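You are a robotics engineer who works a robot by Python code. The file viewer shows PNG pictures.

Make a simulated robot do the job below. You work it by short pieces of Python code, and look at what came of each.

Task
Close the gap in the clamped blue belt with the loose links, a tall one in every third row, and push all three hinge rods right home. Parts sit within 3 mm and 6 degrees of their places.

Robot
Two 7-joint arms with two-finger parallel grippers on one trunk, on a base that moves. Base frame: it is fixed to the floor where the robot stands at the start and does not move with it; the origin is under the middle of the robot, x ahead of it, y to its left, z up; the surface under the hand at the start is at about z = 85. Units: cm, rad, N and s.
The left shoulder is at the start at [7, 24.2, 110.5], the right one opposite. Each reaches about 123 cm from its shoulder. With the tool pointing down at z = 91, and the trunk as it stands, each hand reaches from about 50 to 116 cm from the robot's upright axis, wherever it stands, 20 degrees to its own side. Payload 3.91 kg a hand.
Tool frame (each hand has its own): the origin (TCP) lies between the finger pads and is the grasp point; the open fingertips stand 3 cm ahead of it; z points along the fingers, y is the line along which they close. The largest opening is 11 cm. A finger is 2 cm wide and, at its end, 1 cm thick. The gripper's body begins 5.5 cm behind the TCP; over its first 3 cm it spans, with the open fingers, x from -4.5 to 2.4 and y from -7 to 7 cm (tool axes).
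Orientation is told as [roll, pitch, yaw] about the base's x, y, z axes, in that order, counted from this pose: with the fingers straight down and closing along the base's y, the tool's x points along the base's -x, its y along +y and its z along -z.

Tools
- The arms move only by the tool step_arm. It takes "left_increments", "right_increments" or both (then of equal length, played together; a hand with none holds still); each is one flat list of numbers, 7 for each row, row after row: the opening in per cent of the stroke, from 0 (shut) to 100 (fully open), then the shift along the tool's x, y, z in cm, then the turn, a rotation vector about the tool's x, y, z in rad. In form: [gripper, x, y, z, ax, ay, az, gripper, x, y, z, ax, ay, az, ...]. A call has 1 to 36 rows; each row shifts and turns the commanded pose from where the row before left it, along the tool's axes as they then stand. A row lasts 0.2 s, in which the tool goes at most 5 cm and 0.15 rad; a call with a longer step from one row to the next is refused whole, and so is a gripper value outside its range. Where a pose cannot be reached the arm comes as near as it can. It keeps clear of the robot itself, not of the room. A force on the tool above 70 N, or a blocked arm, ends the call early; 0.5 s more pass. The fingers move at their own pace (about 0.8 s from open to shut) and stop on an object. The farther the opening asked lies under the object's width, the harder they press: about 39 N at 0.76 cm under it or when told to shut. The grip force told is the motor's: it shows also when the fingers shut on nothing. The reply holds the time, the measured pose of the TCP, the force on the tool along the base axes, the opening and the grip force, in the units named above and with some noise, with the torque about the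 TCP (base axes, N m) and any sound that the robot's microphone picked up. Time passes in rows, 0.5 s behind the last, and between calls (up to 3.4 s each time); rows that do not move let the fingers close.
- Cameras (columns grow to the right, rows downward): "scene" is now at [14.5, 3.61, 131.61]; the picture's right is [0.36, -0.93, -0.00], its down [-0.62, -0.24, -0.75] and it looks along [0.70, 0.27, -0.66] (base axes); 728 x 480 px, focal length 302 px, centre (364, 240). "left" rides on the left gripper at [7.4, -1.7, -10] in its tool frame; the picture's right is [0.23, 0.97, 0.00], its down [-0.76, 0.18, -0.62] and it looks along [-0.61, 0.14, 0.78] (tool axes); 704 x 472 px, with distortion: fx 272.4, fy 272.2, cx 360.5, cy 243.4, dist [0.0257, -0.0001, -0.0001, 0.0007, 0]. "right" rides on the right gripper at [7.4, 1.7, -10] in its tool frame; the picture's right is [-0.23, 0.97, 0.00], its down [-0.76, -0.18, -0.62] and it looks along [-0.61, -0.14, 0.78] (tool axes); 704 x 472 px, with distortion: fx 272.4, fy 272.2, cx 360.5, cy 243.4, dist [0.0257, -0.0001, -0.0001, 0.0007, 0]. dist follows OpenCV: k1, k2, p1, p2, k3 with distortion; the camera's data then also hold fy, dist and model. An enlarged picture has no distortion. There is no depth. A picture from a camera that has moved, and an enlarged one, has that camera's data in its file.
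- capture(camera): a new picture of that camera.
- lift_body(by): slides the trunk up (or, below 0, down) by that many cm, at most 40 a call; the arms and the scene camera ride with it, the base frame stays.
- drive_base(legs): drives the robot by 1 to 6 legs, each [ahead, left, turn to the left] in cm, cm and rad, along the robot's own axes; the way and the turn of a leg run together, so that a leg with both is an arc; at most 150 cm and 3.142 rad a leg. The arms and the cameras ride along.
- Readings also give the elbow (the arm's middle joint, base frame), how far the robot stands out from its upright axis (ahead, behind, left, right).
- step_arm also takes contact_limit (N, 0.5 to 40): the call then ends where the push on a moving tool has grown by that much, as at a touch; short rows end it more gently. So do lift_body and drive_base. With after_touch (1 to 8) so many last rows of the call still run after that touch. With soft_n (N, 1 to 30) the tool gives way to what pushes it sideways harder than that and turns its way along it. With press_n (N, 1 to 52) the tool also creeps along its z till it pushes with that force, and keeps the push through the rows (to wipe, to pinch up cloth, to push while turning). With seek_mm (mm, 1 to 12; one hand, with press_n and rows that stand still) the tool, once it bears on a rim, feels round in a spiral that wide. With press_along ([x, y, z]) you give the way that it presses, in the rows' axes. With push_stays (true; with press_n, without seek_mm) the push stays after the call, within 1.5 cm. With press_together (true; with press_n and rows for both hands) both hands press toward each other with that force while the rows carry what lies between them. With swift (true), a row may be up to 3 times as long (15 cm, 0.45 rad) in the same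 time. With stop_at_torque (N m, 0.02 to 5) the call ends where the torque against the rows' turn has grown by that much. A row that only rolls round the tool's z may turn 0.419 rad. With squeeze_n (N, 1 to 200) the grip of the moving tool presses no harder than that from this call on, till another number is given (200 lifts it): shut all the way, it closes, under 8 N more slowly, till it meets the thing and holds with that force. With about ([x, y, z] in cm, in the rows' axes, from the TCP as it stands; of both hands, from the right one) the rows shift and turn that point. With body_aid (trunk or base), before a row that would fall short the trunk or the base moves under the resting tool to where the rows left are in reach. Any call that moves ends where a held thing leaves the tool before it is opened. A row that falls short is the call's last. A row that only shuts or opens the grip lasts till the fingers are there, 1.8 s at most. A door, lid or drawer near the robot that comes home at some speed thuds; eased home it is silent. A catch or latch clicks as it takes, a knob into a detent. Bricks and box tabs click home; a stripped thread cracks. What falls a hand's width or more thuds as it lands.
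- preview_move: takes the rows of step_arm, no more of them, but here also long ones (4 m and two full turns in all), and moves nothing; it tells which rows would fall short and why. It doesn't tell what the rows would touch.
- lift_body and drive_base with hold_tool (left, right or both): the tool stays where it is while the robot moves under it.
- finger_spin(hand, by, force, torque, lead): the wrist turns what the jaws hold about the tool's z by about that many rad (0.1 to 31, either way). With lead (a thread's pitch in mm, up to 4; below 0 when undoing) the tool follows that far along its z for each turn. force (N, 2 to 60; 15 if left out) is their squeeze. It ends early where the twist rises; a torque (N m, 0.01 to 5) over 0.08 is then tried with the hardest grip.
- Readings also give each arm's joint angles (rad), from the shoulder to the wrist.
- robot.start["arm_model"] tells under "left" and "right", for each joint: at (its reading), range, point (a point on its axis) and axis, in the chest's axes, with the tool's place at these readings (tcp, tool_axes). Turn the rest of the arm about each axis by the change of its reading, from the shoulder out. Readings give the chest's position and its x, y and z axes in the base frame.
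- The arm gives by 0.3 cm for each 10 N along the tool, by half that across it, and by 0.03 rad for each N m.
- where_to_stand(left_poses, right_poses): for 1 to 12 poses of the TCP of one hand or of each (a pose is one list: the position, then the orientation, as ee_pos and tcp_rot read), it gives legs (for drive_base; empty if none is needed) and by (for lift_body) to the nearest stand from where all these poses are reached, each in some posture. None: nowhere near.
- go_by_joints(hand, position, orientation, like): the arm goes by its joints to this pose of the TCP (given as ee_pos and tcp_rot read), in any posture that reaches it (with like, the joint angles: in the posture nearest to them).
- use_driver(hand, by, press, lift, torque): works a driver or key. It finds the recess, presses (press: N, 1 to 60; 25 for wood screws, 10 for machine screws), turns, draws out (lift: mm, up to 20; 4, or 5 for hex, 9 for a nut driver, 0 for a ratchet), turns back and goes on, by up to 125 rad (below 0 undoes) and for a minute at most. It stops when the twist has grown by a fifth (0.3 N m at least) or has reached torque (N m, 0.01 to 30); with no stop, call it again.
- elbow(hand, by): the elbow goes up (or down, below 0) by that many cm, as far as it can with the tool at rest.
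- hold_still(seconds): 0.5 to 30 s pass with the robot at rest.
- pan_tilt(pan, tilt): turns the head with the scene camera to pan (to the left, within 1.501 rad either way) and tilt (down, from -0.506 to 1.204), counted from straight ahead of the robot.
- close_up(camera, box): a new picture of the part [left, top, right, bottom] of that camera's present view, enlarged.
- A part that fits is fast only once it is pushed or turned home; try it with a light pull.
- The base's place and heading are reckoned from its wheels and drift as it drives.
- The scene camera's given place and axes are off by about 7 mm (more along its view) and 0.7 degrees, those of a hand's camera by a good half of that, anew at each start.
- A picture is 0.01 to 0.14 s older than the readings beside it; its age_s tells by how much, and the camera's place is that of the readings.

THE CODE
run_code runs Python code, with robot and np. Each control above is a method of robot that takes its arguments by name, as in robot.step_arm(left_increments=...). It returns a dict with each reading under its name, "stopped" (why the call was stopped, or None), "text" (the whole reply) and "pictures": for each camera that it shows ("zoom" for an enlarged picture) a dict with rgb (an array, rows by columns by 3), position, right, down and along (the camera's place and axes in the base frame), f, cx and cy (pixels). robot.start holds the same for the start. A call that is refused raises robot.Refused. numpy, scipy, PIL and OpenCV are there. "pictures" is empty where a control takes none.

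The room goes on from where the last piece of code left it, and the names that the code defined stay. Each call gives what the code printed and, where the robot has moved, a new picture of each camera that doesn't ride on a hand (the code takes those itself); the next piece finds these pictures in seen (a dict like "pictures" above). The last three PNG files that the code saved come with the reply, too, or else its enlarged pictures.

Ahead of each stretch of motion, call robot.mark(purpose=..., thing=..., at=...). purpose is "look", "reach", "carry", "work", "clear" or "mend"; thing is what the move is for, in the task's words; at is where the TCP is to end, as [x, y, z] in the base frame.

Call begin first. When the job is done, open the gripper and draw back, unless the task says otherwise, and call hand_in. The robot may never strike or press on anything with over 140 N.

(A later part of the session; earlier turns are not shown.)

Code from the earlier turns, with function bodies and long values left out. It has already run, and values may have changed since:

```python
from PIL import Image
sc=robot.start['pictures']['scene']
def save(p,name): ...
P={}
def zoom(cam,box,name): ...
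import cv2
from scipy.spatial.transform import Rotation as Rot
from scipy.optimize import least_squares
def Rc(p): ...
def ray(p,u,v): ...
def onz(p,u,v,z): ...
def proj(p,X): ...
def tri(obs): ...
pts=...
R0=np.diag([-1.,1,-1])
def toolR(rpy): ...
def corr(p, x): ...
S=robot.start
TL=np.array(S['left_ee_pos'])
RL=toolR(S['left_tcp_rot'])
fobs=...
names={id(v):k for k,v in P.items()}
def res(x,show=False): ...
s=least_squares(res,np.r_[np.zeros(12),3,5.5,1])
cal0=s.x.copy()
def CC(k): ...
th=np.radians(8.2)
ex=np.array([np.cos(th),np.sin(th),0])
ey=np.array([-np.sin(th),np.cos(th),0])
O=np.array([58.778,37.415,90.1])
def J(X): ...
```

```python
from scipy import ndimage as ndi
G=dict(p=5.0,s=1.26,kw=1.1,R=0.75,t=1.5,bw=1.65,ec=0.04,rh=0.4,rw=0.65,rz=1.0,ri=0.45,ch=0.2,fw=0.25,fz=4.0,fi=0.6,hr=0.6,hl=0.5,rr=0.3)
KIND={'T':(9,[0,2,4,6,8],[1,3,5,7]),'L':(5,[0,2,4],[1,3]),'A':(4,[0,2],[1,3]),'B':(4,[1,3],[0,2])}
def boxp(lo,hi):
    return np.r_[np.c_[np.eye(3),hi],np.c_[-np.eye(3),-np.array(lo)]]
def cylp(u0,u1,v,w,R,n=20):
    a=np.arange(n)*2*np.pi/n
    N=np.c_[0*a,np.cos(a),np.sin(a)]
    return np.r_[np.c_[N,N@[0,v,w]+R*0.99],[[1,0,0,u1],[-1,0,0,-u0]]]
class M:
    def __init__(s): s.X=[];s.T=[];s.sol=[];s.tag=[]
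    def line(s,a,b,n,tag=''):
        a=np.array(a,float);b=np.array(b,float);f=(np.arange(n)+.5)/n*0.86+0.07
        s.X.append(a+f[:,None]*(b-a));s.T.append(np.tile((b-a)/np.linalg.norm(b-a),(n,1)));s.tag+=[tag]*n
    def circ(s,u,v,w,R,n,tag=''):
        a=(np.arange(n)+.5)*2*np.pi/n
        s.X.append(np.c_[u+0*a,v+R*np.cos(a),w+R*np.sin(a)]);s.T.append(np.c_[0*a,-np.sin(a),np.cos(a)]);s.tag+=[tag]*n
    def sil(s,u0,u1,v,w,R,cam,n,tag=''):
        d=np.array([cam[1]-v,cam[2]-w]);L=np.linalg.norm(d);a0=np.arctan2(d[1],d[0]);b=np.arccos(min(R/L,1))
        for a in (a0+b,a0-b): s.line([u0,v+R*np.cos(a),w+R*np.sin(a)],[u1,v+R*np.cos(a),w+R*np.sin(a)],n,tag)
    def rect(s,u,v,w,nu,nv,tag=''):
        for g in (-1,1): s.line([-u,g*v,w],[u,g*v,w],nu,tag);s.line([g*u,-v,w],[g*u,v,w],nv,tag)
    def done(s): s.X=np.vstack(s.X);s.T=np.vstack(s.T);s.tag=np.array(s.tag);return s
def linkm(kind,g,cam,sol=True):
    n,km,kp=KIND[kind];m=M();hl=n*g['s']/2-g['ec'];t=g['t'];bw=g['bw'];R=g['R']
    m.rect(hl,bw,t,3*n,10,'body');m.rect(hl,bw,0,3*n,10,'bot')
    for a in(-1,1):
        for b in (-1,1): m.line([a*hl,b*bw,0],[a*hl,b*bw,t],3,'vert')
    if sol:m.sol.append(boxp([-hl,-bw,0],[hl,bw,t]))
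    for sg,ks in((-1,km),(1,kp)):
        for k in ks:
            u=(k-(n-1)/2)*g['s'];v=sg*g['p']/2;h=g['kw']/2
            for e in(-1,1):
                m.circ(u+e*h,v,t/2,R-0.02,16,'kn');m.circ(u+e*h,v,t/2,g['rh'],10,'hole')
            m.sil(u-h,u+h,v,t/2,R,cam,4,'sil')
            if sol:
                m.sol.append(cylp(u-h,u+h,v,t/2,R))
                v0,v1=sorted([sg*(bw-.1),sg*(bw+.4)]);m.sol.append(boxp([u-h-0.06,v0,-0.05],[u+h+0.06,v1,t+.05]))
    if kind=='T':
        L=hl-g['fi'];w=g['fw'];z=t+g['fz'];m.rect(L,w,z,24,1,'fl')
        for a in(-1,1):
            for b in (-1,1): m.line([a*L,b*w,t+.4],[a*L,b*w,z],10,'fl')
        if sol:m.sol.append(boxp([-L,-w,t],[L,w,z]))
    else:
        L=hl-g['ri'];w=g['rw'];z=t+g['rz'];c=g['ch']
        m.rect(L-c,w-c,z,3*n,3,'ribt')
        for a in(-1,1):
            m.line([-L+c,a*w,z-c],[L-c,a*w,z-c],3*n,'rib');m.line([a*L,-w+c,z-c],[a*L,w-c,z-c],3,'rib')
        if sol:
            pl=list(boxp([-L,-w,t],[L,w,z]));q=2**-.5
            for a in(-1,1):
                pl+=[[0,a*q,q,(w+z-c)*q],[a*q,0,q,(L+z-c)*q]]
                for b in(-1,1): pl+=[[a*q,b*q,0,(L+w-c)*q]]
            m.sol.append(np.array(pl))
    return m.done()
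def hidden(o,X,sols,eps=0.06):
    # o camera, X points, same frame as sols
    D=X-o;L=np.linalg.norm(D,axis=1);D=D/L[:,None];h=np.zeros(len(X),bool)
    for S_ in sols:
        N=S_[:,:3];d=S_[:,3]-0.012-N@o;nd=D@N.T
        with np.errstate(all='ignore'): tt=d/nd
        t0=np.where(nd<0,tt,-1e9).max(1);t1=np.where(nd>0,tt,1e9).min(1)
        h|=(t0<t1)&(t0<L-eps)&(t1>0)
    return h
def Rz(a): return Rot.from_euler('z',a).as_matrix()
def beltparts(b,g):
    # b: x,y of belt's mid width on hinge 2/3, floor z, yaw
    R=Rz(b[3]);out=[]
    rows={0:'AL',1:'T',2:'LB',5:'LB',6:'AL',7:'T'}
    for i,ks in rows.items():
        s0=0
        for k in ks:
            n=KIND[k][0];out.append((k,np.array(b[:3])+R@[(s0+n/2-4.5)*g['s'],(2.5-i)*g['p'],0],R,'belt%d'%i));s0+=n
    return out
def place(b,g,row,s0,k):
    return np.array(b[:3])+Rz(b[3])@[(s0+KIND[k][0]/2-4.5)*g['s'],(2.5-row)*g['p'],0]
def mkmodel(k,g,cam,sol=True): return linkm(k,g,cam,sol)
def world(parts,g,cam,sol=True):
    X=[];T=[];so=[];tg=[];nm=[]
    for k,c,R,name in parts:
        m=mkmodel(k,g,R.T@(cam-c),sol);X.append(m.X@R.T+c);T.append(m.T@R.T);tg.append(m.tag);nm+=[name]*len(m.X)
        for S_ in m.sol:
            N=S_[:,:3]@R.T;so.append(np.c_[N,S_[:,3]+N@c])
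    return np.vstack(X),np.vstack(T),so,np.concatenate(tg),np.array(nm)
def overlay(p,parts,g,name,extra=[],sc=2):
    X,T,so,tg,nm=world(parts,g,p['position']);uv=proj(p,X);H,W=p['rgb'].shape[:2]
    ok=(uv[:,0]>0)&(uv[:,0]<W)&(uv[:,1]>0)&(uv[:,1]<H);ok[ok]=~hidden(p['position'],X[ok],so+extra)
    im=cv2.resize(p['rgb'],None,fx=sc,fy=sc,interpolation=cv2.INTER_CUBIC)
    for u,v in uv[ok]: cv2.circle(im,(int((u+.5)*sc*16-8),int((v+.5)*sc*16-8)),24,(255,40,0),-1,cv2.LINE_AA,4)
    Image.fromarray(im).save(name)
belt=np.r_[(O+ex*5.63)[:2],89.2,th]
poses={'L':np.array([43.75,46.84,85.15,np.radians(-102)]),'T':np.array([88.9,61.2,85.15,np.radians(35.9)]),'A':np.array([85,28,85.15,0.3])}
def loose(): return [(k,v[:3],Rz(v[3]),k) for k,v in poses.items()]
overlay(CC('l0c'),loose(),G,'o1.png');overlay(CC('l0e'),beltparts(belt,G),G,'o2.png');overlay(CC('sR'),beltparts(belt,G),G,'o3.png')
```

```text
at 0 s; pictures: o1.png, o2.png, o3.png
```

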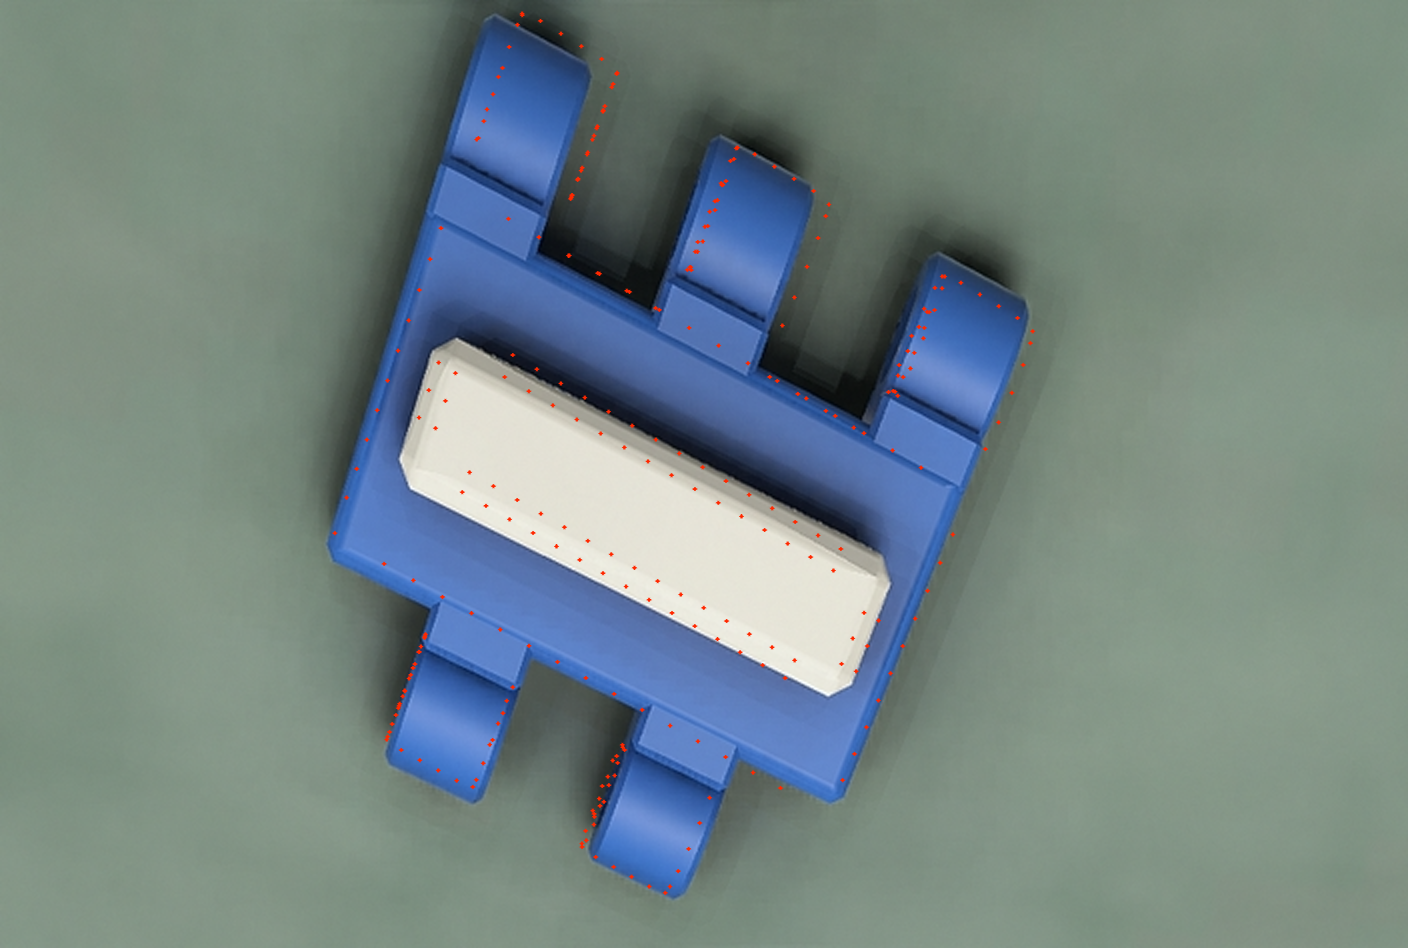

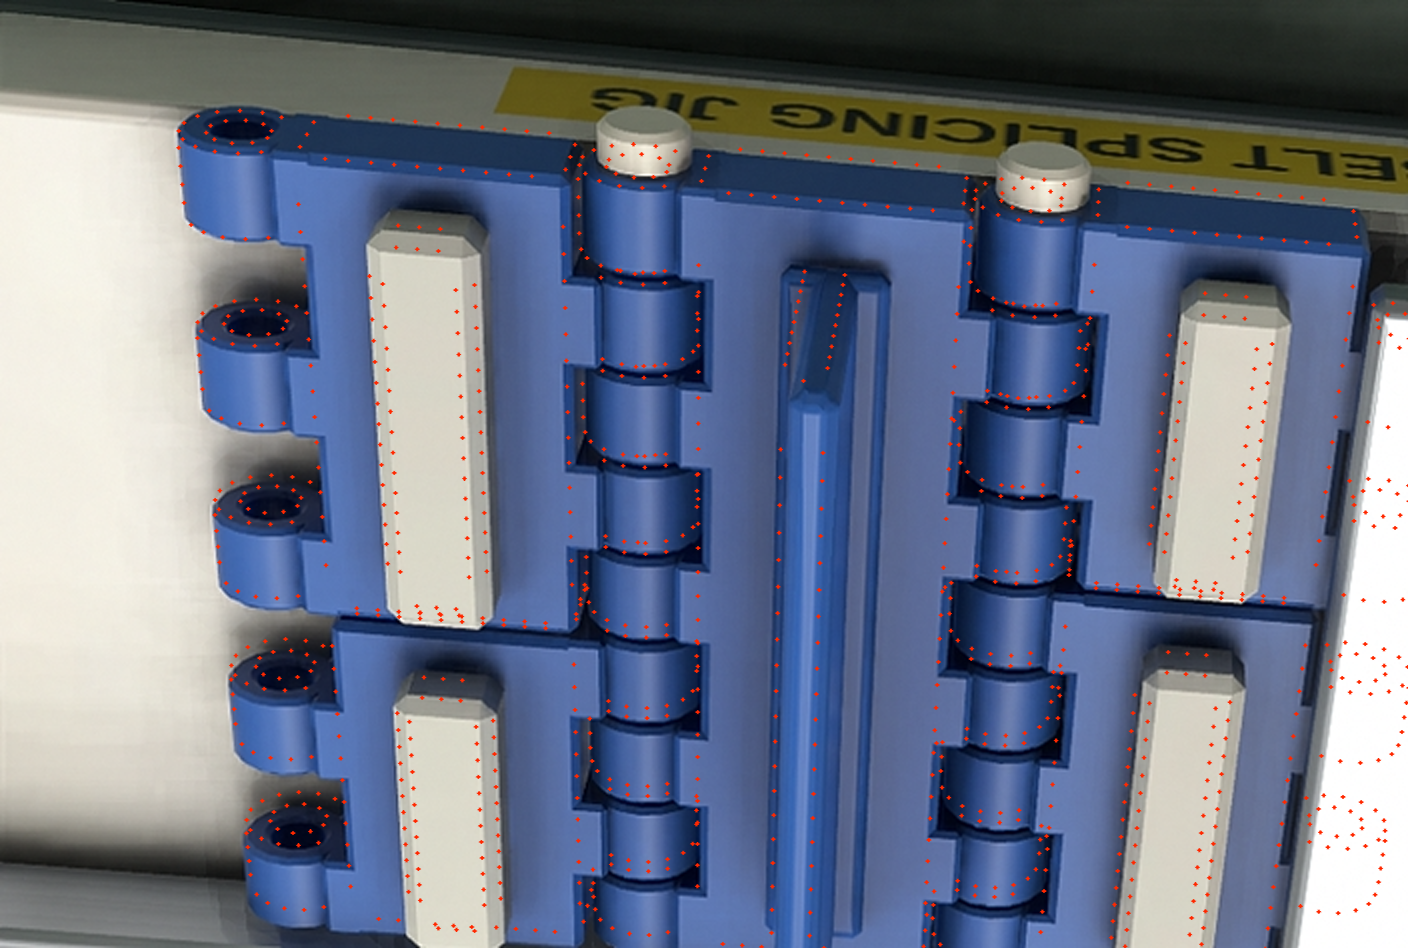

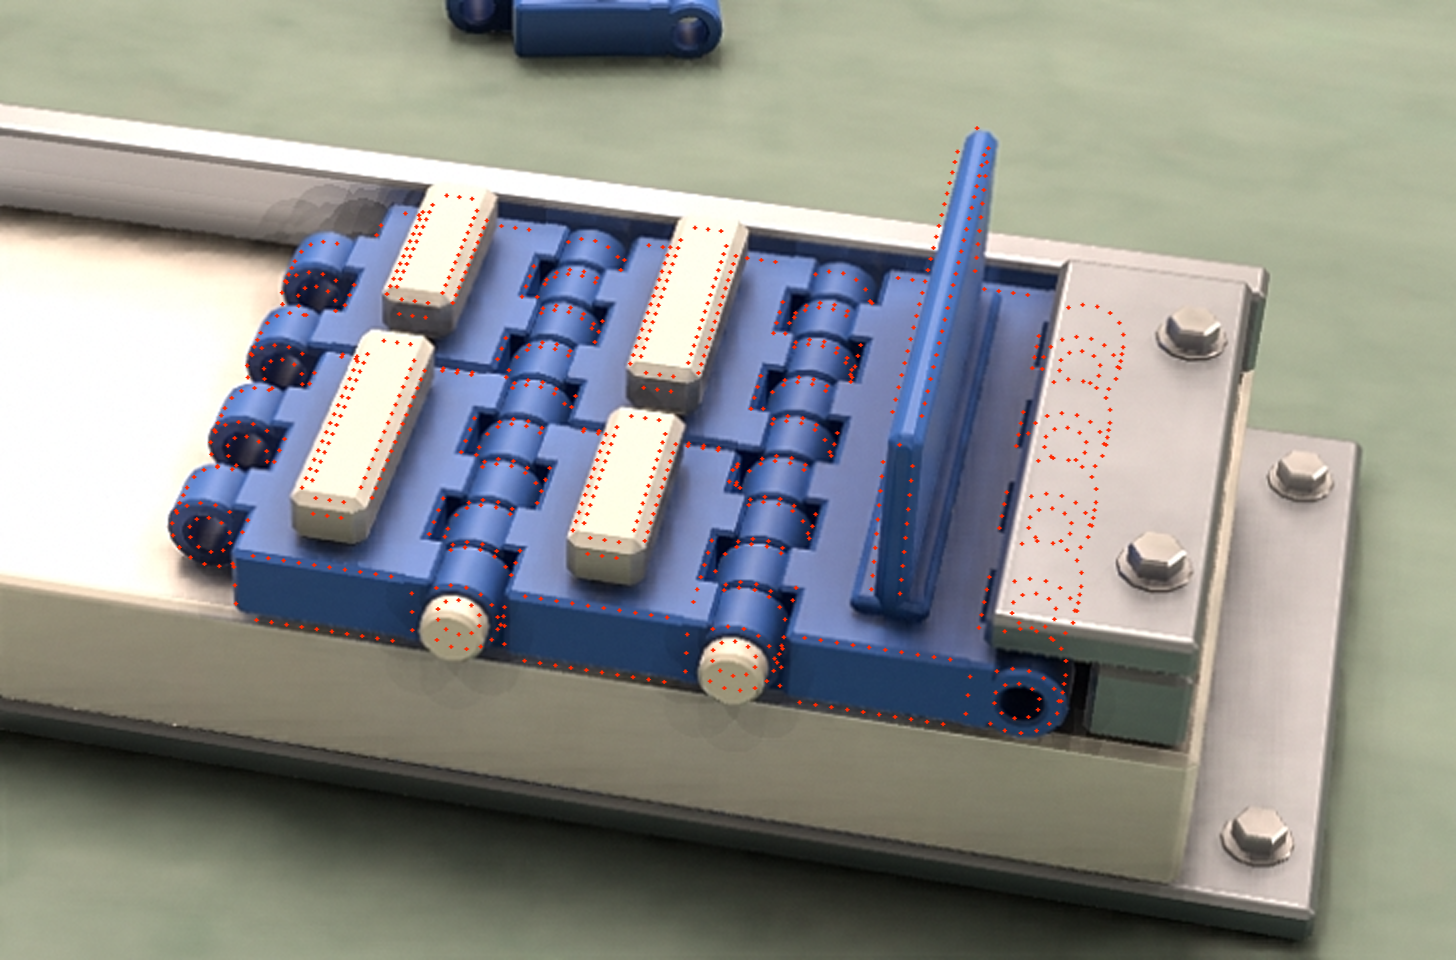

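```python
def linkm(kind,g,cam,sol=True):
    n,km,kp=KIND[kind];m=M();hl=n*g['s']/2-g['ec'];t=g['t'];bw=g['bw'];R=g['R']
    for z,tag in((t,'body'),(0,'bot')):
        for e in(-1,1): m.line([e*hl,-bw,z],[e*hl,bw,z],12,tag)
        for sg,ks in((-1,km),(1,kp)):
            for k in range(n):
                if k in ks: continue
                u=(k-(n-1)/2)*g['s'];m.line([u-.5,sg*bw,z],[u+.5,sg*bw,z],4,tag)
    for a,k in((-1,0),(1,n-1)):
        for b,ks in ((-1,km),(1,kp)):
            if k not in ks: m.line([a*hl,b*bw,0],[a*hl,b*bw,t],4,'vert')
    if sol:m.sol.append(boxp([-hl,-bw,0],[hl,bw,t]))
    for sg,ks in((-1,km),(1,kp)):
        for k in ks:
            u=(k-(n-1)/2)*g['s'];v=sg*g['p']/2;h=g['kw']/2
            for e in(-1,1):
                m.circ(u+e*h,v,t/2,R-0.02,20,'kn')
            m.sil(u-h,u+h,v,t/2,R,cam,5,'sil')
            if sol:
                m.sol.append(cylp(u-h,u+h,v,t/2,R))
                v0,v1=sorted([sg*(bw-.1),sg*(bw+.5)]);m.sol.append(boxp([u-h-0.06,v0,-0.05],[u+h+0.06,v1,t+.05]))
    if kind=='T':
        L=hl-g['fi'];w=g['fw'];z=t+g['fz'];c=0.06
        for a in(-1,1):
            m.line([-L,a*w,z-c],[L,a*w,z-c],24,'fl');m.line([a*L,-w*.6,z],[a*L,w*.6,z],2,'fl')
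            for b in (-1,1): m.line([a*L,b*w,t+.4],[a*L,b*w,z],10,'fl')
        if sol:m.sol.append(boxp([-L,-w,t],[L,w,z-c]));m.sol.append(boxp([-L,-.7,t],[L,.7,t+.3]))
    else:
        L=hl-g['ri'];w=g['rw'];z=t+g['rz'];c=g['ch']
        m.rect(L-c,w-c,z,3*n,3,'ribt')
        for a in(-1,1):
            m.line([-L+c,a*w,z-c],[L-c,a*w,z-c],3*n,'rib');m.line([a*L,-w+c,z-c],[a*L,w-c,z-c],3,'rib')
            m.line([-L+c,a*w,t],[L-c,a*w,t],3*n,'ribb');m.line([a*L,-w+c,t],[a*L,w-c,t],3,'ribb')
        if sol:
            pl=list(boxp([-L,-w,t-.1],[L,w,z]));q=2**-.5
            for a in(-1,1):
                pl+=[[0,a*q,q,(w+z-c)*q],[a*q,0,q,(L+z-c)*q]]
                for b in(-1,1): pl+=[[a*q,b*q,0,(L+w-c)*q]]
            m.sol.append(np.array(pl))
    return m.done()
def xf(S_,R,c):
    N=S_[:,:3]@R.T;return np.c_[N,S_[:,3]+N@c]
def jigsol(b,g):
    R=Rz(b[3]);c=np.array(b[:3]);p=g['p'];W=4.5*g['s']
    so=[boxp([-6.5,3*p-1.0,0],[7,3*p+5,2.7]),boxp([-6.5,-5*p-5,0],[7,-5*p+1.0,2.7]),boxp([W+.05,-30,-3],[W+1,20,1.9]),boxp([-W,-30,-4],[W,20,-0.03])]
    for i in(2,1,-3,-4): so.append(cylp(-W-.7,-W+.05,i*p,g['t']/2,0.72))
    return [xf(s,R,c) for s in so]
def handsol(pos,R,gap):
    so=[boxp([-5,-8,-9],[2.8,8,-5.2])]
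    for s in(-1,1):
        for z0,z1,th_ in((-6,-0.2,2.0),(-0.5,3.1,1.35)):
            y0,y1=sorted([s*(gap/2-.12),s*(gap/2+th_)]);so.append(boxp([-1.2,y0,z0],[1.2,y1,z1]))
    return [xf(s,R,pos) for s in so]
_gc={}
def edgesearch(p,uv,nrm,rad,key):
    if key not in _gc: _gc[key]=ndi.gaussian_filter(np.sqrt(p['rgb'].astype(np.float32)/255)*255,(0.8,0.8,0))
    im=_gc[key];ss=np.arange(-rad-1,rad+1.01,0.5);tg=np.c_[-nrm[:,1],nrm[:,0]];pr=0
    for o in(-2,0,2):
        Q=uv[:,None]+ss[None,:,None]*nrm[:,None]+o*tg[:,None]
        pr=pr+np.stack([ndi.map_coordinates(im[...,c],[Q[...,1],Q[...,0]],order=1,mode='nearest') for c in range(3)],-1)/3
    gr=np.linalg.norm(pr[:,2:]-pr[:,:-2],axis=2);s2=ss[1:-1]
    pk=(gr[:,1:-1]>=gr[:,2:])&(gr[:,1:-1]>=gr[:,:-2]);sc=pk*gr[:,1:-1]*np.exp(-.5*(s2[1:-1]/(0.7*rad))**2)
    i=sc.argmax(1)+1;a=np.arange(len(uv));y0,y1,y2=gr[a,i-1],gr[a,i],gr[a,i+1]
    d=s2[i]+0.25*(y0-y2)/np.minimum(y0-2*y1+y2,-1e-6);return d,np.where(sc.max(1)>0,y1,0)
GK=['p','s','kw','R','t','bw','ec','rw','rz','ri','ch','fw','fz','fi']
def gd(st): g=dict(G);g.update(zip(GK,st['g']));return g
def fit(st,views,free,prior,rads=(0.25,0.15,0.1,0.07,0.06),verbose=True,extra=None):
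    # views: dict(key, cam(st), parts(st), occ(st), deps)
    idx={};n=0
    for k in free: idx[k]=slice(n,n+len(st[k]));n+=len(st[k])
    for rad in rads:
        H=np.zeros((n,n));bb=np.zeros(n);info=[]
        for V in views:
            p=V['cam'](st);g=gd(st);X,T,so,tg,nm=world(V['parts'](st),g,p['position']);uv=proj(p,X);h,w=p['rgb'].shape[:2]
            dep=(X-p['position'])@p['along'];ok=(uv[:,0]>6)&(uv[:,0]<w-6)&(uv[:,1]>6)&(uv[:,1]<h-6)&(dep>1)
            if 'use' in V: ok&=np.isin(nm,V['use'])
            ok[ok]=~hidden(p['position'],X[ok],so+V['occ'](st))
            if ok.sum()<5: info.append((V['key'],0));continue
            tt=proj(p,X[ok]+T[ok]*.01)-uv[ok];tl=np.linalg.norm(tt,axis=1);tt/=tl[:,None];nr=np.c_[-tt[:,1],tt[:,0]]
            ppc=p['f']/np.median(dep[ok]);d,sg=edgesearch(p,uv[ok],nr,max(rad*ppc,2.),V['key'])
            sig=max(0.03*ppc,0.8);wt=np.clip((sg-3)/15,0,1)*(tl>0.003*ppc)/(1+(d/max(sig,rad*ppc*.4))**2)/sig**2/6*V.get('w',1)
            Jm=np.zeros((ok.sum(),n))
            for k in free:
                if k not in V['deps']: continue
                for j in range(len(st[k])):
                    s2=dict(st);s2[k]=st[k].copy();s2[k][j]+=1e-4;p2=V['cam'](s2)
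                    X2=X if k[0]=='c' else world(V['parts'](s2),gd(s2),p['position'],False)[0]
                    Jm[:,idx[k].start+j]=((proj(p2,X2[ok])-uv[ok])*nr).sum(1)/1e-4
            H+=Jm.T@(Jm*wt[:,None]);bb+=Jm.T@(wt*d);info.append((V['key'],int((sg>6).sum()),round(float(np.median(np.abs(d[sg>6]))/ppc),3)))
        if extra:
            r0=extra(st);Jm=np.zeros((len(r0),n))
            for k in free:
                for j in range(len(st[k])):
                    s2=dict(st);s2[k]=st[k].copy();s2[k][j]+=1e-4;Jm[:,idx[k].start+j]=(extra(s2)-r0)/1e-4
            H+=Jm.T@Jm;bb-=Jm.T@r0
        for k in free:
            mu,sd=prior.get(k,(st[k],np.ones(len(st[k]))*3));w_=1/np.array(sd,float)**2
            H[idx[k],idx[k]]+=np.diag(w_);bb[idx[k]]+=w_*(np.array(mu)-st[k])
        dx=np.linalg.solve(H,bb)
        for k in free: st[k]=st[k]+dx[idx[k]]
    sd=np.sqrt(np.diag(np.linalg.inv(H)))
    if verbose:
        print(info)
        for k in free: print(k,st[k],'+-',sd[idx[k]])
    return st
zoom('scene',[335,152,415,205],'sA')
Xa,e=tri([(CC('sA'),*proj(P['sA'],onz(sc,373.3,172.5,87.6))[0]),(corr(P['l0'],cal0[:6]),247,271)]);print(Xa,e)
G.update(s=1.27,t=1.6,R=0.8,rw=0.68)
st=dict(g=np.array([G[k] for k in GK]),cl=cal0[:6].copy(),cs=cal0[6:12].copy(),cr=np.zeros(6),belt=belt+[0.03,0,-0.05,0],zt=np.array([85.1]),
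 L=np.array([43.75,46.82,np.radians(-104)]),T=np.array([88.9,61.2,np.radians(35.9)]),A=np.array([Xa[0],Xa[1],0.25]))
def lp(k): return lambda st:[(k,np.r_[st[k][:2],st['zt']],Rz(st[k][2]),k)]
bp=lambda st:beltparts(st['belt'],gd(st))
CN={'l':'cl','s':'cs','z':'cs','r':'cr'}
def show(V,name,sc_=1):
    overlay(V['cam'](st),V['parts'](st),gd(st),name,V['occ'](st),sc_)
def view(key,what,hand=[]):
    c=CN[key[0]];V=dict(key=key,cam=lambda st:corr(P[key],st[c]))
    if what=='belt': V.update(parts=bp,occ=lambda st:jigsol(st['belt'],gd(st))+hand,deps=[c,'g','belt'])
    else: V.update(parts=lp(what),occ=lambda st:hand,deps=[c,'g','zt',what])
    return V
h0=handsol(TL,RL,11)
show(view('sA','A'),'o1.png');show(view('sT','T'),'o2.png');show(view('l0d','T'),'o3.png')
```

```text
[88.68  30.389 87.876] [0.24, 0.24]
at 0 s; pictures: o1.png, o2.png, o3.png
```

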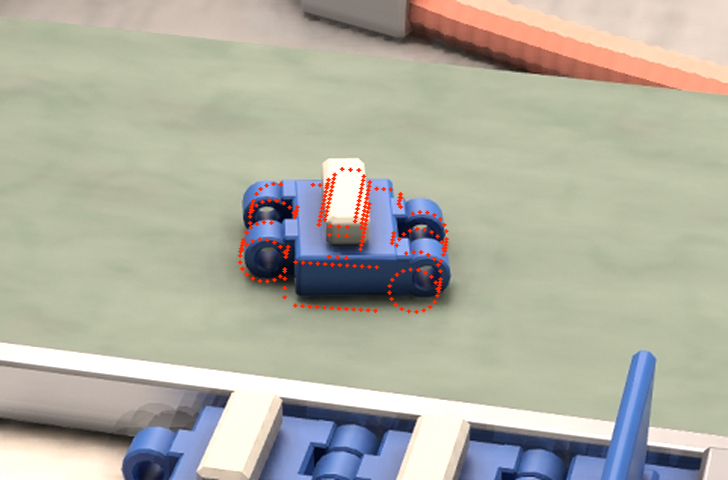

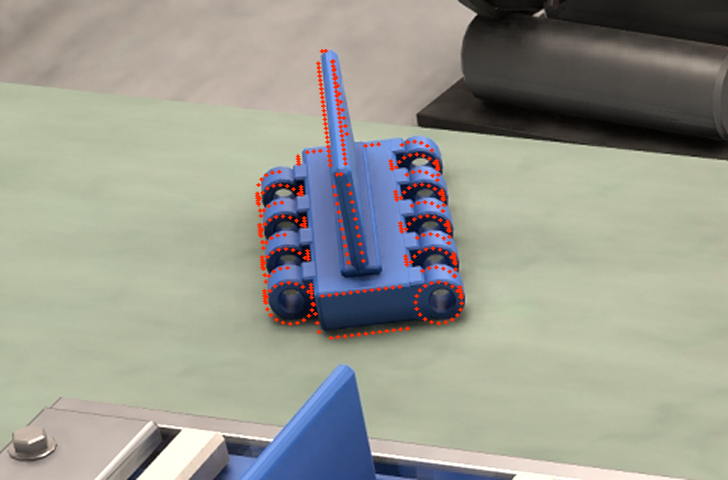

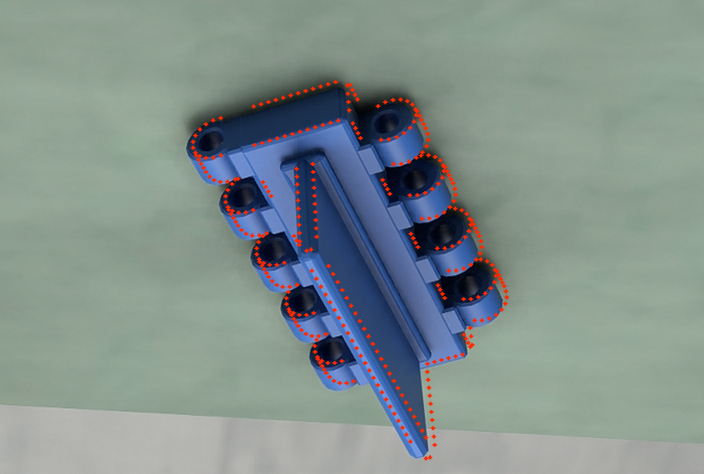

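```python
import time
st['A']=np.array([89.4,30.5,0.42]);st['T']=np.array([89.15,61.2,np.radians(36)])
zoom('left',[215,245,290,295],'l0g')
views=[view('l0c','L'),view('zA','L'),view('sT','T'),view('l0d','T'),view('sA','A'),view('l0g','A',h0),view('sL','belt'),view('sR','belt'),view('l0a','belt',h0),view('l0b','belt',h0),view('l0e','belt',h0),view('l0f1','belt',h0)]
st['fin']=cal0[12:15].copy()
def fextra(st):
    r=[];tz,ty,tx=st['fin']
    for k,sx,sy,u,v in fobs: r+=list((proj(corr(P[k],st[CN[k[0]]]),TL+RL@[sx*tx,sy*ty,tz])[0]-[u,v])/4)
    return np.array(r)
prior=dict(g=(st['g'].copy(),[.1,.03,.05,.05,.1,.1,.03,.05,.1,.1,.05,.05,.2,.1]),cl=(np.zeros(6),[.35]*3+[.005]*3),cr=(np.zeros(6),[.35]*3+[.005]*3),cs=(np.zeros(6),[.5]*3+[.008]*3),fin=([3,5.5,1],[.15,.1,.1]))
t0=time.time()
fit(st,views[:6],['L','T','A'],prior,rads=(.5,.4,.3,.2))
fit(st,views,['g','cl','cs','belt','zt','L','T','A','fin'],prior,rads=(.25,.2,.15,.1,.08,.08),extra=fextra)
print(time.time()-t0,gd(st))
show(views[0],'o1.png');show(views[4],'o2.png');show(views[10],'o3.png',2)
```

```text
[('l0c', 248, 0.028), ('zA', 256, 0.047), ('sT', 350, 0.043), ('l0d', 346, 0.041), ('sA', 217, 0.049), ('l0g', 180, 0.073)]
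L [43.763 46.792 -1.729] +- [0.005 0.007 0.002]
T [89.088 61.13   0.619] +- [0.008 0.006 0.001]
A [89.115 30.472  0.396] +- [0.01  0.008 0.004]
[('l0c', 264, 0.005), ('zA', 249, 0.015), ('sT', 337, 0.016), ('l0d', 343, 0.013), ('sA', 220, 0.013), ('l0g', 188, 0.018), ('sL', 826, 0.015), ('sR', 850, 0.012), ('l0a', 712, 0.011), ('l0b', 1028, 0.013), ('l0e', 941, 0.011), ('l0f1', 322, 0.011)]
g [ 5.009  1.278  1.216  0.77   1.462  1.669  0.031  0.69   0.995  0.492 -0.002  0.277  3.973  0.873] +- [0.033 0.008 0.01  0.006 0.015 0.011 0.005 0.005 0.009 0.008 0.004 0.005 0.028 0.018]
cl [-0.159 -0.59   0.196  0.004  0.002 -0.   ] +- [0.032 0.085 0.14  0.001 0.002 0.002]
cs [-0.378 -0.478 -0.205 -0.005 -0.009 -0.003] +- [0.223 0.193 0.298 0.001 0.002 0.002]
belt [64.123 38.346 89.361  0.139] +- [0.116 0.071 0.257 0.003]
zt [85.362] +- [0.28]
L [43.599 46.832 -1.726] +- [0.059 0.034 0.003]
T [88.476 60.996  0.621] +- [0.275 0.141 0.003]
A [88.445 30.578  0.4  ] +- [0.273 0.149 0.005]
fin [2.949 5.49  0.961] +- [0.134 0.043 0.021]
49.466981172561646 {'p': np.float64(5.008972729897641), 's': np.float64(1.2781386975489044), 'kw': np.float64(1.2160023084007114), 'R': np.float64(0.7704628751337976), 't': np.float64(1.4616807514781198), 'bw': np.float64(1.6687412017599945), 'ec': np.float64(0.031015566150378857), 'rh': 0.4, 'rw': np.float64(0.6904645706527064), 'rz': np.float64(0.9949319395316479), 'ri': np.float64(0.4916616559139373), 'ch': np.float64(-0.0019520654116390594), 'fw': np.float64(0.2765380584676924), 'fz': np.float64(3.97311420003288), 'fi': np.float64(0.8732648474593204), 'hr': 0.6, 'hl': 0.5, 'rr': 0.3}
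at 0 s; pictures: o1.png, o2.png, o3.png
```

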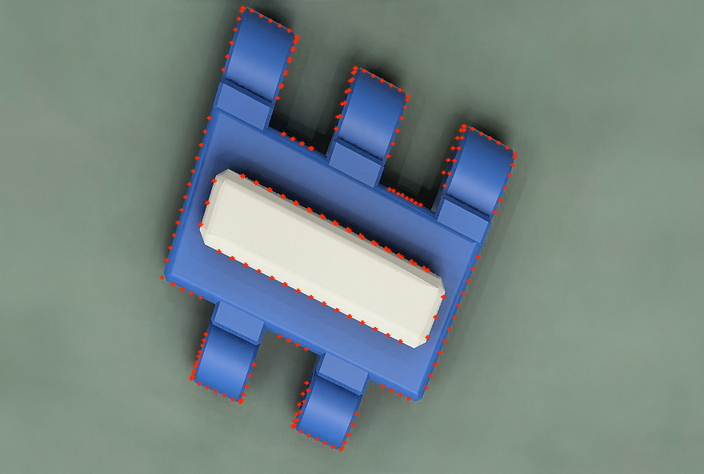

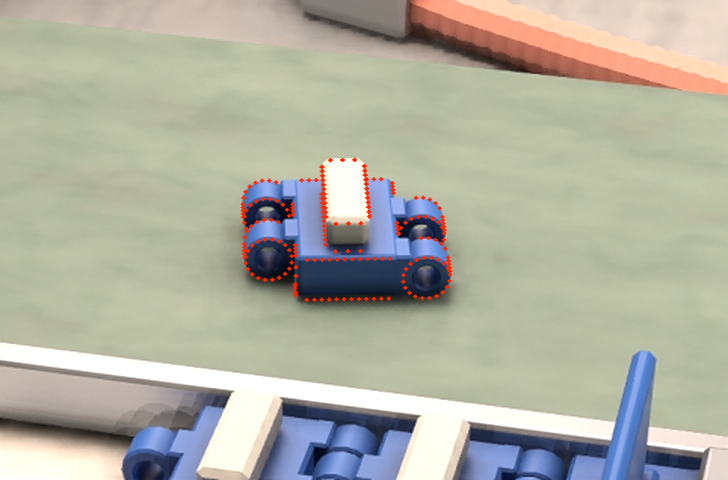

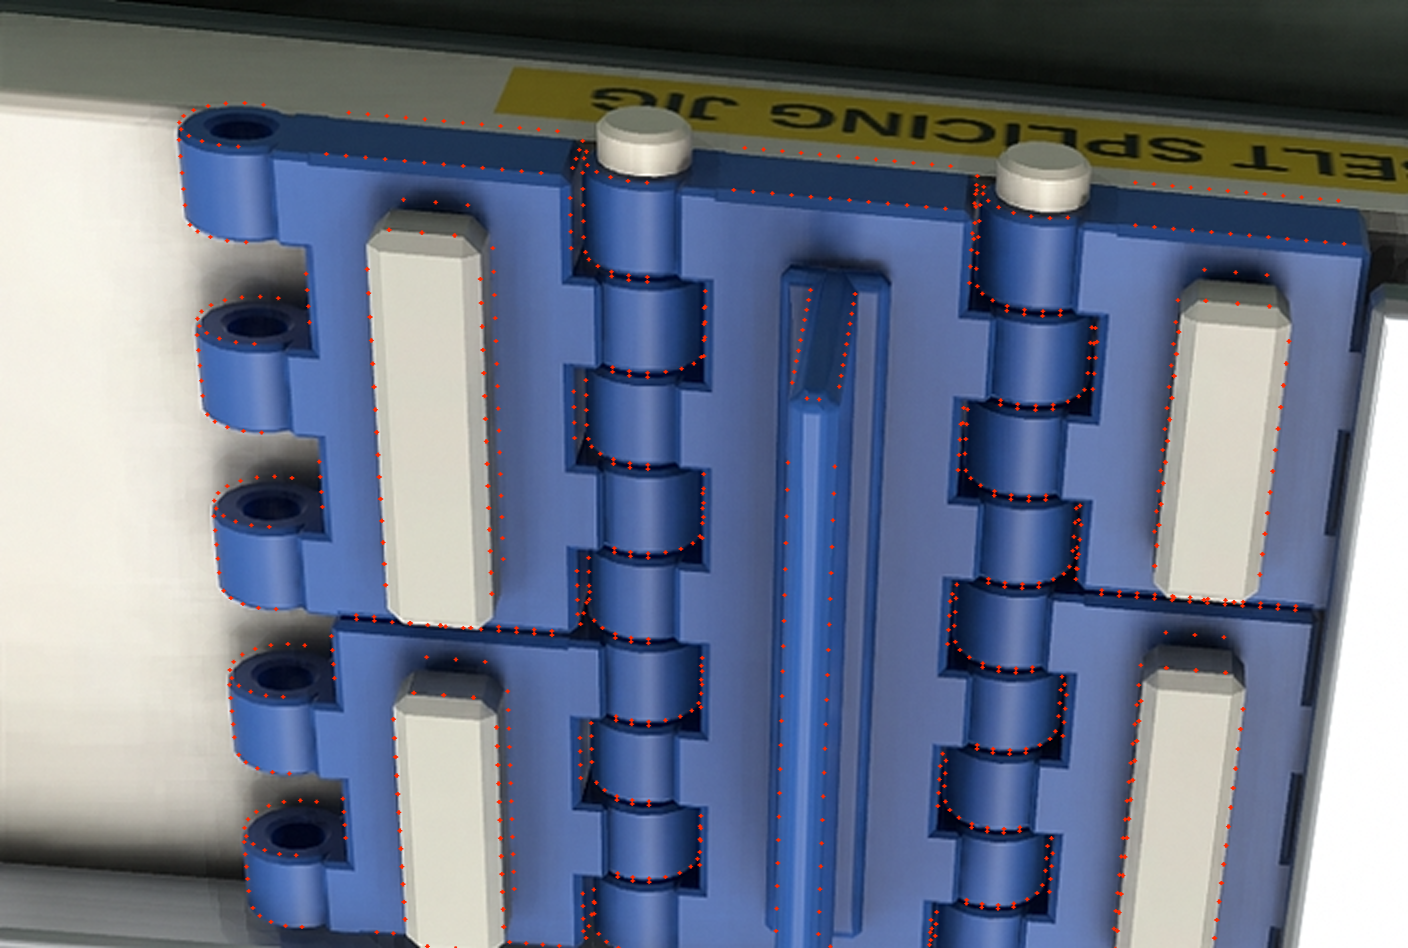

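```python
from scipy.spatial.transform import Slerp
from scipy.interpolate import PchipInterpolator
last=robot.start
def pose(h,r=None):
    r=r or last;return np.array(r[h+'_ee_pos'],float),toolR(r[h+'_tcp_rot'])
def Ry(yaw,pitch=0,roll=0): return toolR([roll,pitch,yaw])
GR={'left':100.,'right':100.}
def rows(h,wps,grip=None,v=3.5,w=0.12,n=None,start=None,gspan=(0,0.7),ease=True):
    p0,R_=start or pose(h);Ps=[p0]+[np.array(a,float) for a,b in wps];Rs=[R_]+[b for a,b in wps]
    rv=[np.zeros(3)]
    for a,b in zip(Rs[:-1],Rs[1:]): rv.append(Rot.from_matrix(b@a.T).as_rotvec())
    seg=[max(np.linalg.norm(Ps[i+1]-Ps[i])/v,np.linalg.norm(rv[i+1])/w,1e-3) for i in range(len(wps))]
    T_=np.r_[0,np.cumsum(seg)];f=PchipInterpolator(T_,np.array(Ps)) if len(wps)>1 else (lambda t:Ps[0]+np.outer(t/T_[-1],Ps[1]-Ps[0]))
    sl=Slerp(T_,Rot.from_matrix(Rs));N=n or int(np.ceil(T_[-1]))+(2 if ease else 0)
    while True:
        wt=np.ones(N)
        if ease and N>=4: wt[0]=wt[-1]=.35;wt[1]=wt[-2]=.75
        elif ease and N==3: wt[0]=wt[-1]=.6
        ts=np.minimum(np.r_[0,np.cumsum(wt)]/wt.sum()*T_[-1],T_[-1]);X=f(ts);Q=sl(ts).as_matrix();out=[]
        g0=GR[h];g1=g0 if grip is None else grip
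        for i in range(N):
            fr=np.clip(((i+1)/N-gspan[0])/max(gspan[1]-gspan[0],1e-6),0,1)
            out.append([g0+(g1-g0)*fr,*(Q[i].T@(X[i+1]-X[i])),*Rot.from_matrix(Q[i].T@Q[i+1]).as_rotvec()])
        out=np.array(out)
        if np.linalg.norm(out[:,1:4],axis=1).max()<4.95 and np.linalg.norm(out[:,4:],axis=1).max()<0.148: return out
        N+=1
def fl(a): return [float(x) for x in np.asarray(a).ravel()]
def rep(h):
    r=last;print(h,'t',r['time'],'pos',r[h+'_ee_pos'],'rot',r[h+'_tcp_rot'],'F',r[h+'_ft_force'],'M',r[h+'_torque'],'gap',r[h+'_finger_gap'],r[h+'_grip_force'],'stop',r['stopped'])
def run(**kw):
    global last
    hs=[h for h in('left','right') if h in kw];a={h+'_increments':fl(kw[h]) for h in hs}
    for h in hs: GR[h]=float(np.asarray(kw.pop(h))[-1][0])
    last=robot.step_arm(**a,**kw)
    for h in hs: rep(h)
    for l in last['text'].split('\n'):
        if not l.startswith(('left_','right_','time','trunk','robot x','stands','chest','head','at ')): print('  >',l)
    return last
def prev(h,wps,**k):
    r=robot.preview_move(**{h+'_increments':fl(rows(h,wps,**k))});print(r['text'])
g=gd(st);b=st['belt']
tL=place(b,g,3,4,'L');tA=place(b,g,3,0,'A');tT=place(b,g,4,0,'T');print(tL,tA,tT)
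P['sRod']=zoom('scene',[425,260,535,333],'sRod')
prev('left',[([43.6,46.8,97],Ry(-1.726)),([43.6,46.8,90],Ry(-1.726))])
def prev1(h,wps):
    p0,R_=pose(h);out=[]
    for p,R in wps:
        out.append([50,*(R_.T@(np.array(p)-p0)),*Rot.from_matrix(R_.T@R).as_rotvec()]);p0,R_=np.array(p),R
    print(robot.preview_move(**{h+'_increments':fl(out)})['text'])
prev1('left',[([43.6,46.8,90],Ry(-1.726)),([50,44,100],Ry(-1.2)),([67,36,94],Ry(.139)),([88.4,30.6,90],Ry(.4)),([62,35.5,94],Ry(.139)),([88.5,61,91],Ry(.62)),([65,31,95],Ry(.139))])
```

```text
[67.001 36.22  89.361] [61.305 35.424 89.361] [65.162 30.905 89.361]
every row is in reach
every row is in reach
at 0 s; pictures: scene, sRod.png
```

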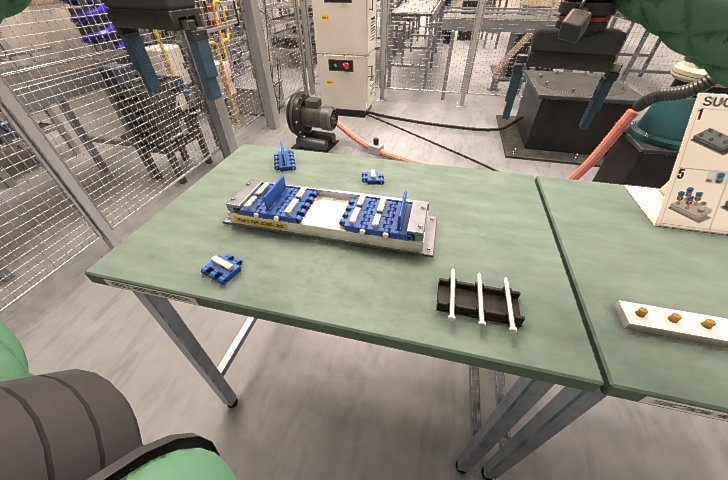

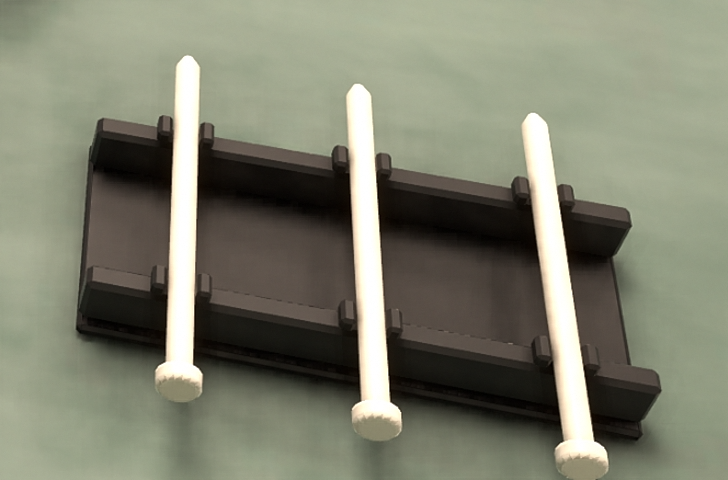

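```python
from scipy.spatial import ConvexHull
zoom('left',[0,10,118,89],'l0rod');zoom('scene',[422,258,542,337],'sRod')
SG=np.array([[a,b,c] for a in(-1,1) for b in(-1,1) for c in(-1,1)],float)
def bbox(c,h,b):
    h=np.array(h,float);return np.vstack([c+SG*(h-b*(1-e)) for e in np.eye(3)])
AN=np.arange(28)*2*np.pi/28;CS=np.c_[np.zeros(28),np.cos(AN),np.sin(AN)]*1.003;EU=np.array([1.,0,0])
def lathe(c,prof): return np.vstack([np.array(c)+EU*u+CS*r for u,r in prof])
def prims(kind,g):
    if kind=='R':  # rod: origin under the head, u to the tip
        return [lathe([0,0,0],[(-.05,g['rr']),(g['rl']-g['tl'],g['rr']),(g['rl'],g['tr'])]),lathe([0,0,0],[(-g['hl'],g['hr']-.1),(-g['hl']+.1,g['hr']),(-.05,g['hr']),(0,g['hr']-.05)])]
    n,km,kp=KIND[kind];hl=n*g['s']/2-g['ec'];t=g['t'];bw=g['bw'];R=g['R'];h=g['kw']/2;kb=g['kb']
    o=[bbox([0,0,t/2],[hl,bw,t/2],g['bb'])]
    for sg,ks in((-1,km),(1,kp)):
        for k in ks:
            u=(k-(n-1)/2)*g['s'];o.append(lathe([u,sg*g['p']/2,t/2],[(-h,R-kb),(-h+kb,R),(h-kb,R),(h,R-kb)]))
            o.append(bbox([u,sg*(bw+g['nl']/2-.1),t/2],[g['nw']/2,g['nl']/2+.1,t/2],0.04))
    if kind=='T':
        o.append(bbox([0,0,t+g['fz']/2-.1],[hl-g['fi'],g['fw'],g['fz']/2+.1],.12));o.append(bbox([0,0,t+.05],[hl-g['fi'],.7,.25],.1))
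    else: o.append(bbox([0,0,t+g['rz']/2-g['sk']/2],[hl-g['ri'],g['rw'],g['rz']/2+g['sk']/2],g['ch']))
    return o
def verts(parts,g):
    c={};out=[]
    for k,x,R,nm in parts:
        if k not in c:c[k]=prims(k,g)
        out+=[v@R.T+x for v in c[k]]
    return out
_hc={}
def solids(parts,g):
    out=[];c={}
    for k,x,R,nm in parts:
        if k not in c:
            c[k]=[]
            for v in prims(k,g):
                e=ConvexHull(v).equations;e=e[np.unique(np.round(e,3),axis=0,return_index=True)[1]];e[:,3]*=-1;c[k].append(e)
        out+=[xf(e,R,x) for e in c[k]]
    return out
def contour(p,parts,g,occ,step=0.2,use=None):
    Vs=verts(parts,g);nms=sum([[q[3]]*len(prims(q[0],g)) for q in parts],[]);I=[];Jx=[];F=[];off=0;own=[];H,W=p['rgb'].shape[:2];vis=[]
    for ip,v in enumerate(Vs):
        dep=(v-p['position'])@p['along']
        if dep.min()>1:
            uv=proj(p,v)
            if uv[:,0].max()>0 and uv[:,0].min()<W and uv[:,1].max()>0 and uv[:,1].min()<H:
                vis.append(ip)
                if use is None or nms[ip] in use:
                    hv=ConvexHull(uv).vertices;nx=np.roll(hv,-1);L=np.linalg.norm(uv[nx]-uv[hv],axis=1)/p['f']*dep.mean();cs=np.r_[0,np.cumsum(L)]
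                    s=np.arange(step/2,cs[-1],step);e=np.searchsorted(cs,s)-1;I+=list(hv[e]+off);Jx+=list(nx[e]+off);F+=list((s-cs[e])/L[e]);own+=[ip]*len(s)
        off+=len(v)
    if not I: return None
    A=np.vstack(Vs);I=np.array(I);Jx=np.array(Jx);F=np.array(F)[:,None];own=np.array(own);X=A[I]*(1-F)+A[Jx]*F;uv=proj(p,X)
    tt=proj(p,A[Jx])-proj(p,A[I]);tt/=np.linalg.norm(tt,axis=1)[:,None]+1e-9
    ok=(uv[:,0]>6)&(uv[:,0]<W-6)&(uv[:,1]>6)&(uv[:,1]<H-6);so=solids(parts,g);o=p['position']
    for ip in vis:
        c=Vs[ip].mean(0);r=np.linalg.norm(Vs[ip]-c,axis=1).max();m=ok&(own!=ip);D=X[m]-o;D/=np.linalg.norm(D,axis=1)[:,None]
        m[m]=np.linalg.norm(np.cross(D,c-o),axis=1)<r
        if m.any():
            S_=so[ip].copy();S_[:,3]+=0.012+0.035;ok[m]=~hidden(o,X[m],[S_],0.0)
    if occ: ok[ok]=~hidden(o,X[ok],occ)
    return I[ok],Jx[ok],F[ok],X[ok],uv[ok],np.c_[-tt[ok,1],tt[ok,0]]
def fit(st,views,free,prior,rads=(0.25,0.15,0.1,0.07,0.06),verbose=True,extra=None):
    idx={};n=0
    for k in free: idx[k]=slice(n,n+len(st[k]));n+=len(st[k])
    for rad in rads:
        H=np.zeros((n,n));bb=np.zeros(n);info=[]
        for V in views:
            p=V['cam'](st);g=gd(st);c=contour(p,V['parts'](st),g,V['occ'](st),use=V.get('use'))
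            if c is None or len(c[0])<5: info.append((V['key'],0));continue
            I,Jx,F,X,uv,nr=c;ppc=p['f']/np.median((X-p['position'])@p['along']);d,sg=edgesearch(p,uv,nr,max(rad*ppc,2.),V['key'])
            sig=max(0.025*ppc,0.8);wt=np.clip((sg-3)/20,0,1)/(1+(d/max(sig,rad*ppc*.4))**2)/sig**2/8*V.get('w',1)
            Jm=np.zeros((len(X),n))
            for k in free:
                if k not in V['deps']: continue
                for j in range(len(st[k])):
                    s2=dict(st);s2[k]=st[k].copy();s2[k][j]+=1e-4;X2=X
                    if k[0] not in 'ce': A=np.vstack(verts(V['parts'](s2),gd(s2)));X2=A[I]*(1-F)+A[Jx]*F
                    Jm[:,idx[k].start+j]=((proj(V['cam'](s2),X2)-uv)*nr).sum(1)/1e-4
            H+=Jm.T@(Jm*wt[:,None]);bb+=Jm.T@(wt*d);info.append((V['key'],int((sg>6).sum()),round(float(np.median(np.abs(d[sg>6]))/ppc),3)))
        if extra:
            r0=extra(st);Jm=np.zeros((len(r0),n))
            for k in free:
                for j in range(len(st[k])):
                    s2=dict(st);s2[k]=st[k].copy();s2[k][j]+=1e-4;Jm[:,idx[k].start+j]=(extra(s2)-r0)/1e-4
            H+=Jm.T@Jm;bb-=Jm.T@r0
        for k in free:
            mu,sd=prior.get(k,(st[k],np.ones(len(st[k]))*3));w_=1/np.array(sd,float)**2
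            H[idx[k],idx[k]]+=np.diag(w_);bb[idx[k]]+=w_*(np.array(mu)-st[k])
        dx=np.linalg.solve(H,bb)
        for k in free: st[k]=st[k]+dx[idx[k]]
    sd=np.sqrt(np.diag(np.linalg.inv(H)))
    if verbose:
        print(info)
        for k in free: print(k,st[k],'+-',sd[idx[k]])
    return st
def show(V,name,sc=1):
    p=V['cam'](st);im=cv2.resize(p['rgb'],None,fx=sc,fy=sc,interpolation=cv2.INTER_CUBIC)
    for W_ in [V]+V.get('also',[]):
        c=contour(p,W_['parts'](st),gd(st),W_['occ'](st),use=W_.get('use'))
        if c is not None:
            for u,v in c[4]: cv2.circle(im,(int((u+.5)*sc*16-8),int((v+.5)*sc*16-8)),14 if sc==1 else 22,(255,40,0),-1,cv2.LINE_AA,4)
    Image.fromarray(im).save(name)
G.update(p=5.0,s=1.275,kw=1.18,R=0.77,t=1.54,bw=1.67,ec=.04,rw=.7,rz=1.0,ri=.48,ch=.2,fw=.3,fz=4.0,fi=.8,kb=.06,bb=.1,nl=.45,nw=1.15,sk=.1,rl=11.3,tl=.6,tr=.1,rr=.35,hr=.62,hl=.5)
GK=['p','s','kw','R','t','bw','ec','rw','rz','ri','ch','fw','fz','fi','kb','bb','nl','nw','sk']
st['g']=np.array([G[k] for k in GK]);prior['g']=(st['g'].copy(),[.1,.03,.05,.05,.1,.1,.03,.05,.1,.1,.03,.05,.2,.1,.02,.02,.03,.03,.05])
t0=time.time()
fit(st,views,['g','cl','cs','belt','zt','L','T','A','fin'],prior,rads=(.15,.12,.1,.08,.08),extra=fextra)
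print(time.time()-t0,{k:round(float(v),3) for k,v in gd(st).items()})
show(views[0],'o1.png',2);show(views[10],'o3.png',2);save(P['l0rod'],'o2.png')
```

```text
[('l0c', 291, 0.012), ('zA', 218, 0.008), ('sT', 281, 0.008), ('l0d', 298, 0.007), ('sA', 142, 0.014), ('l0g', 159, 0.01), ('sL', 602, 0.009), ('sR', 663, 0.009), ('l0a', 684, 0.006), ('l0b', 893, 0.012), ('l0e', 803, 0.008), ('l0f1', 291, 0.007)]
g [5.023 1.285 1.185 0.777 1.547 1.667 0.056 0.685 1.104 0.48  0.196 0.287 3.916 0.821 0.075 0.115 0.364 1.142 0.006] +- [0.028 0.007 0.015 0.006 0.022 0.01  0.008 0.006 0.017 0.011 0.013 0.006 0.027 0.018 0.01  0.012 0.009 0.016 0.017]
cl [-0.157 -0.6    0.174  0.003  0.002 -0.   ] +- [0.032 0.085 0.135 0.001 0.002 0.002]
cs [-0.324 -0.387 -0.311 -0.004 -0.008 -0.003] +- [0.204 0.176 0.263 0.001 0.002 0.002]
belt [64.206 38.331 89.306  0.139] +- [0.105 0.066 0.233 0.003]
zt [85.28] +- [0.251]
L [43.61  46.836 -1.727] +- [0.058 0.035 0.003]
T [88.634 61.048  0.621] +- [0.243 0.135 0.003]
A [88.603 30.528  0.395] +- [0.241 0.14  0.005]
fin [2.951 5.498 0.963] +- [0.134 0.041 0.021]
12.121416807174683 {'p': 5.023, 's': 1.285, 'kw': 1.185, 'R': 0.777, 't': 1.547, 'bw': 1.667, 'ec': 0.056, 'rh': 0.4, 'rw': 0.685, 'rz': 1.104, 'ri': 0.48, 'ch': 0.196, 'fw': 0.287, 'fz': 3.916, 'fi': 0.821, 'hr': 0.62, 'hl': 0.5, 'rr': 0.35, 'kb': 0.075, 'bb': 0.115, 'nl': 0.364, 'nw': 1.142, 'sk': 0.006, 'rl': 11.3, 'tl': 0.6, 'tr': 0.1}
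at 0 s; pictures: o1.png, o3.png, o2.png
```

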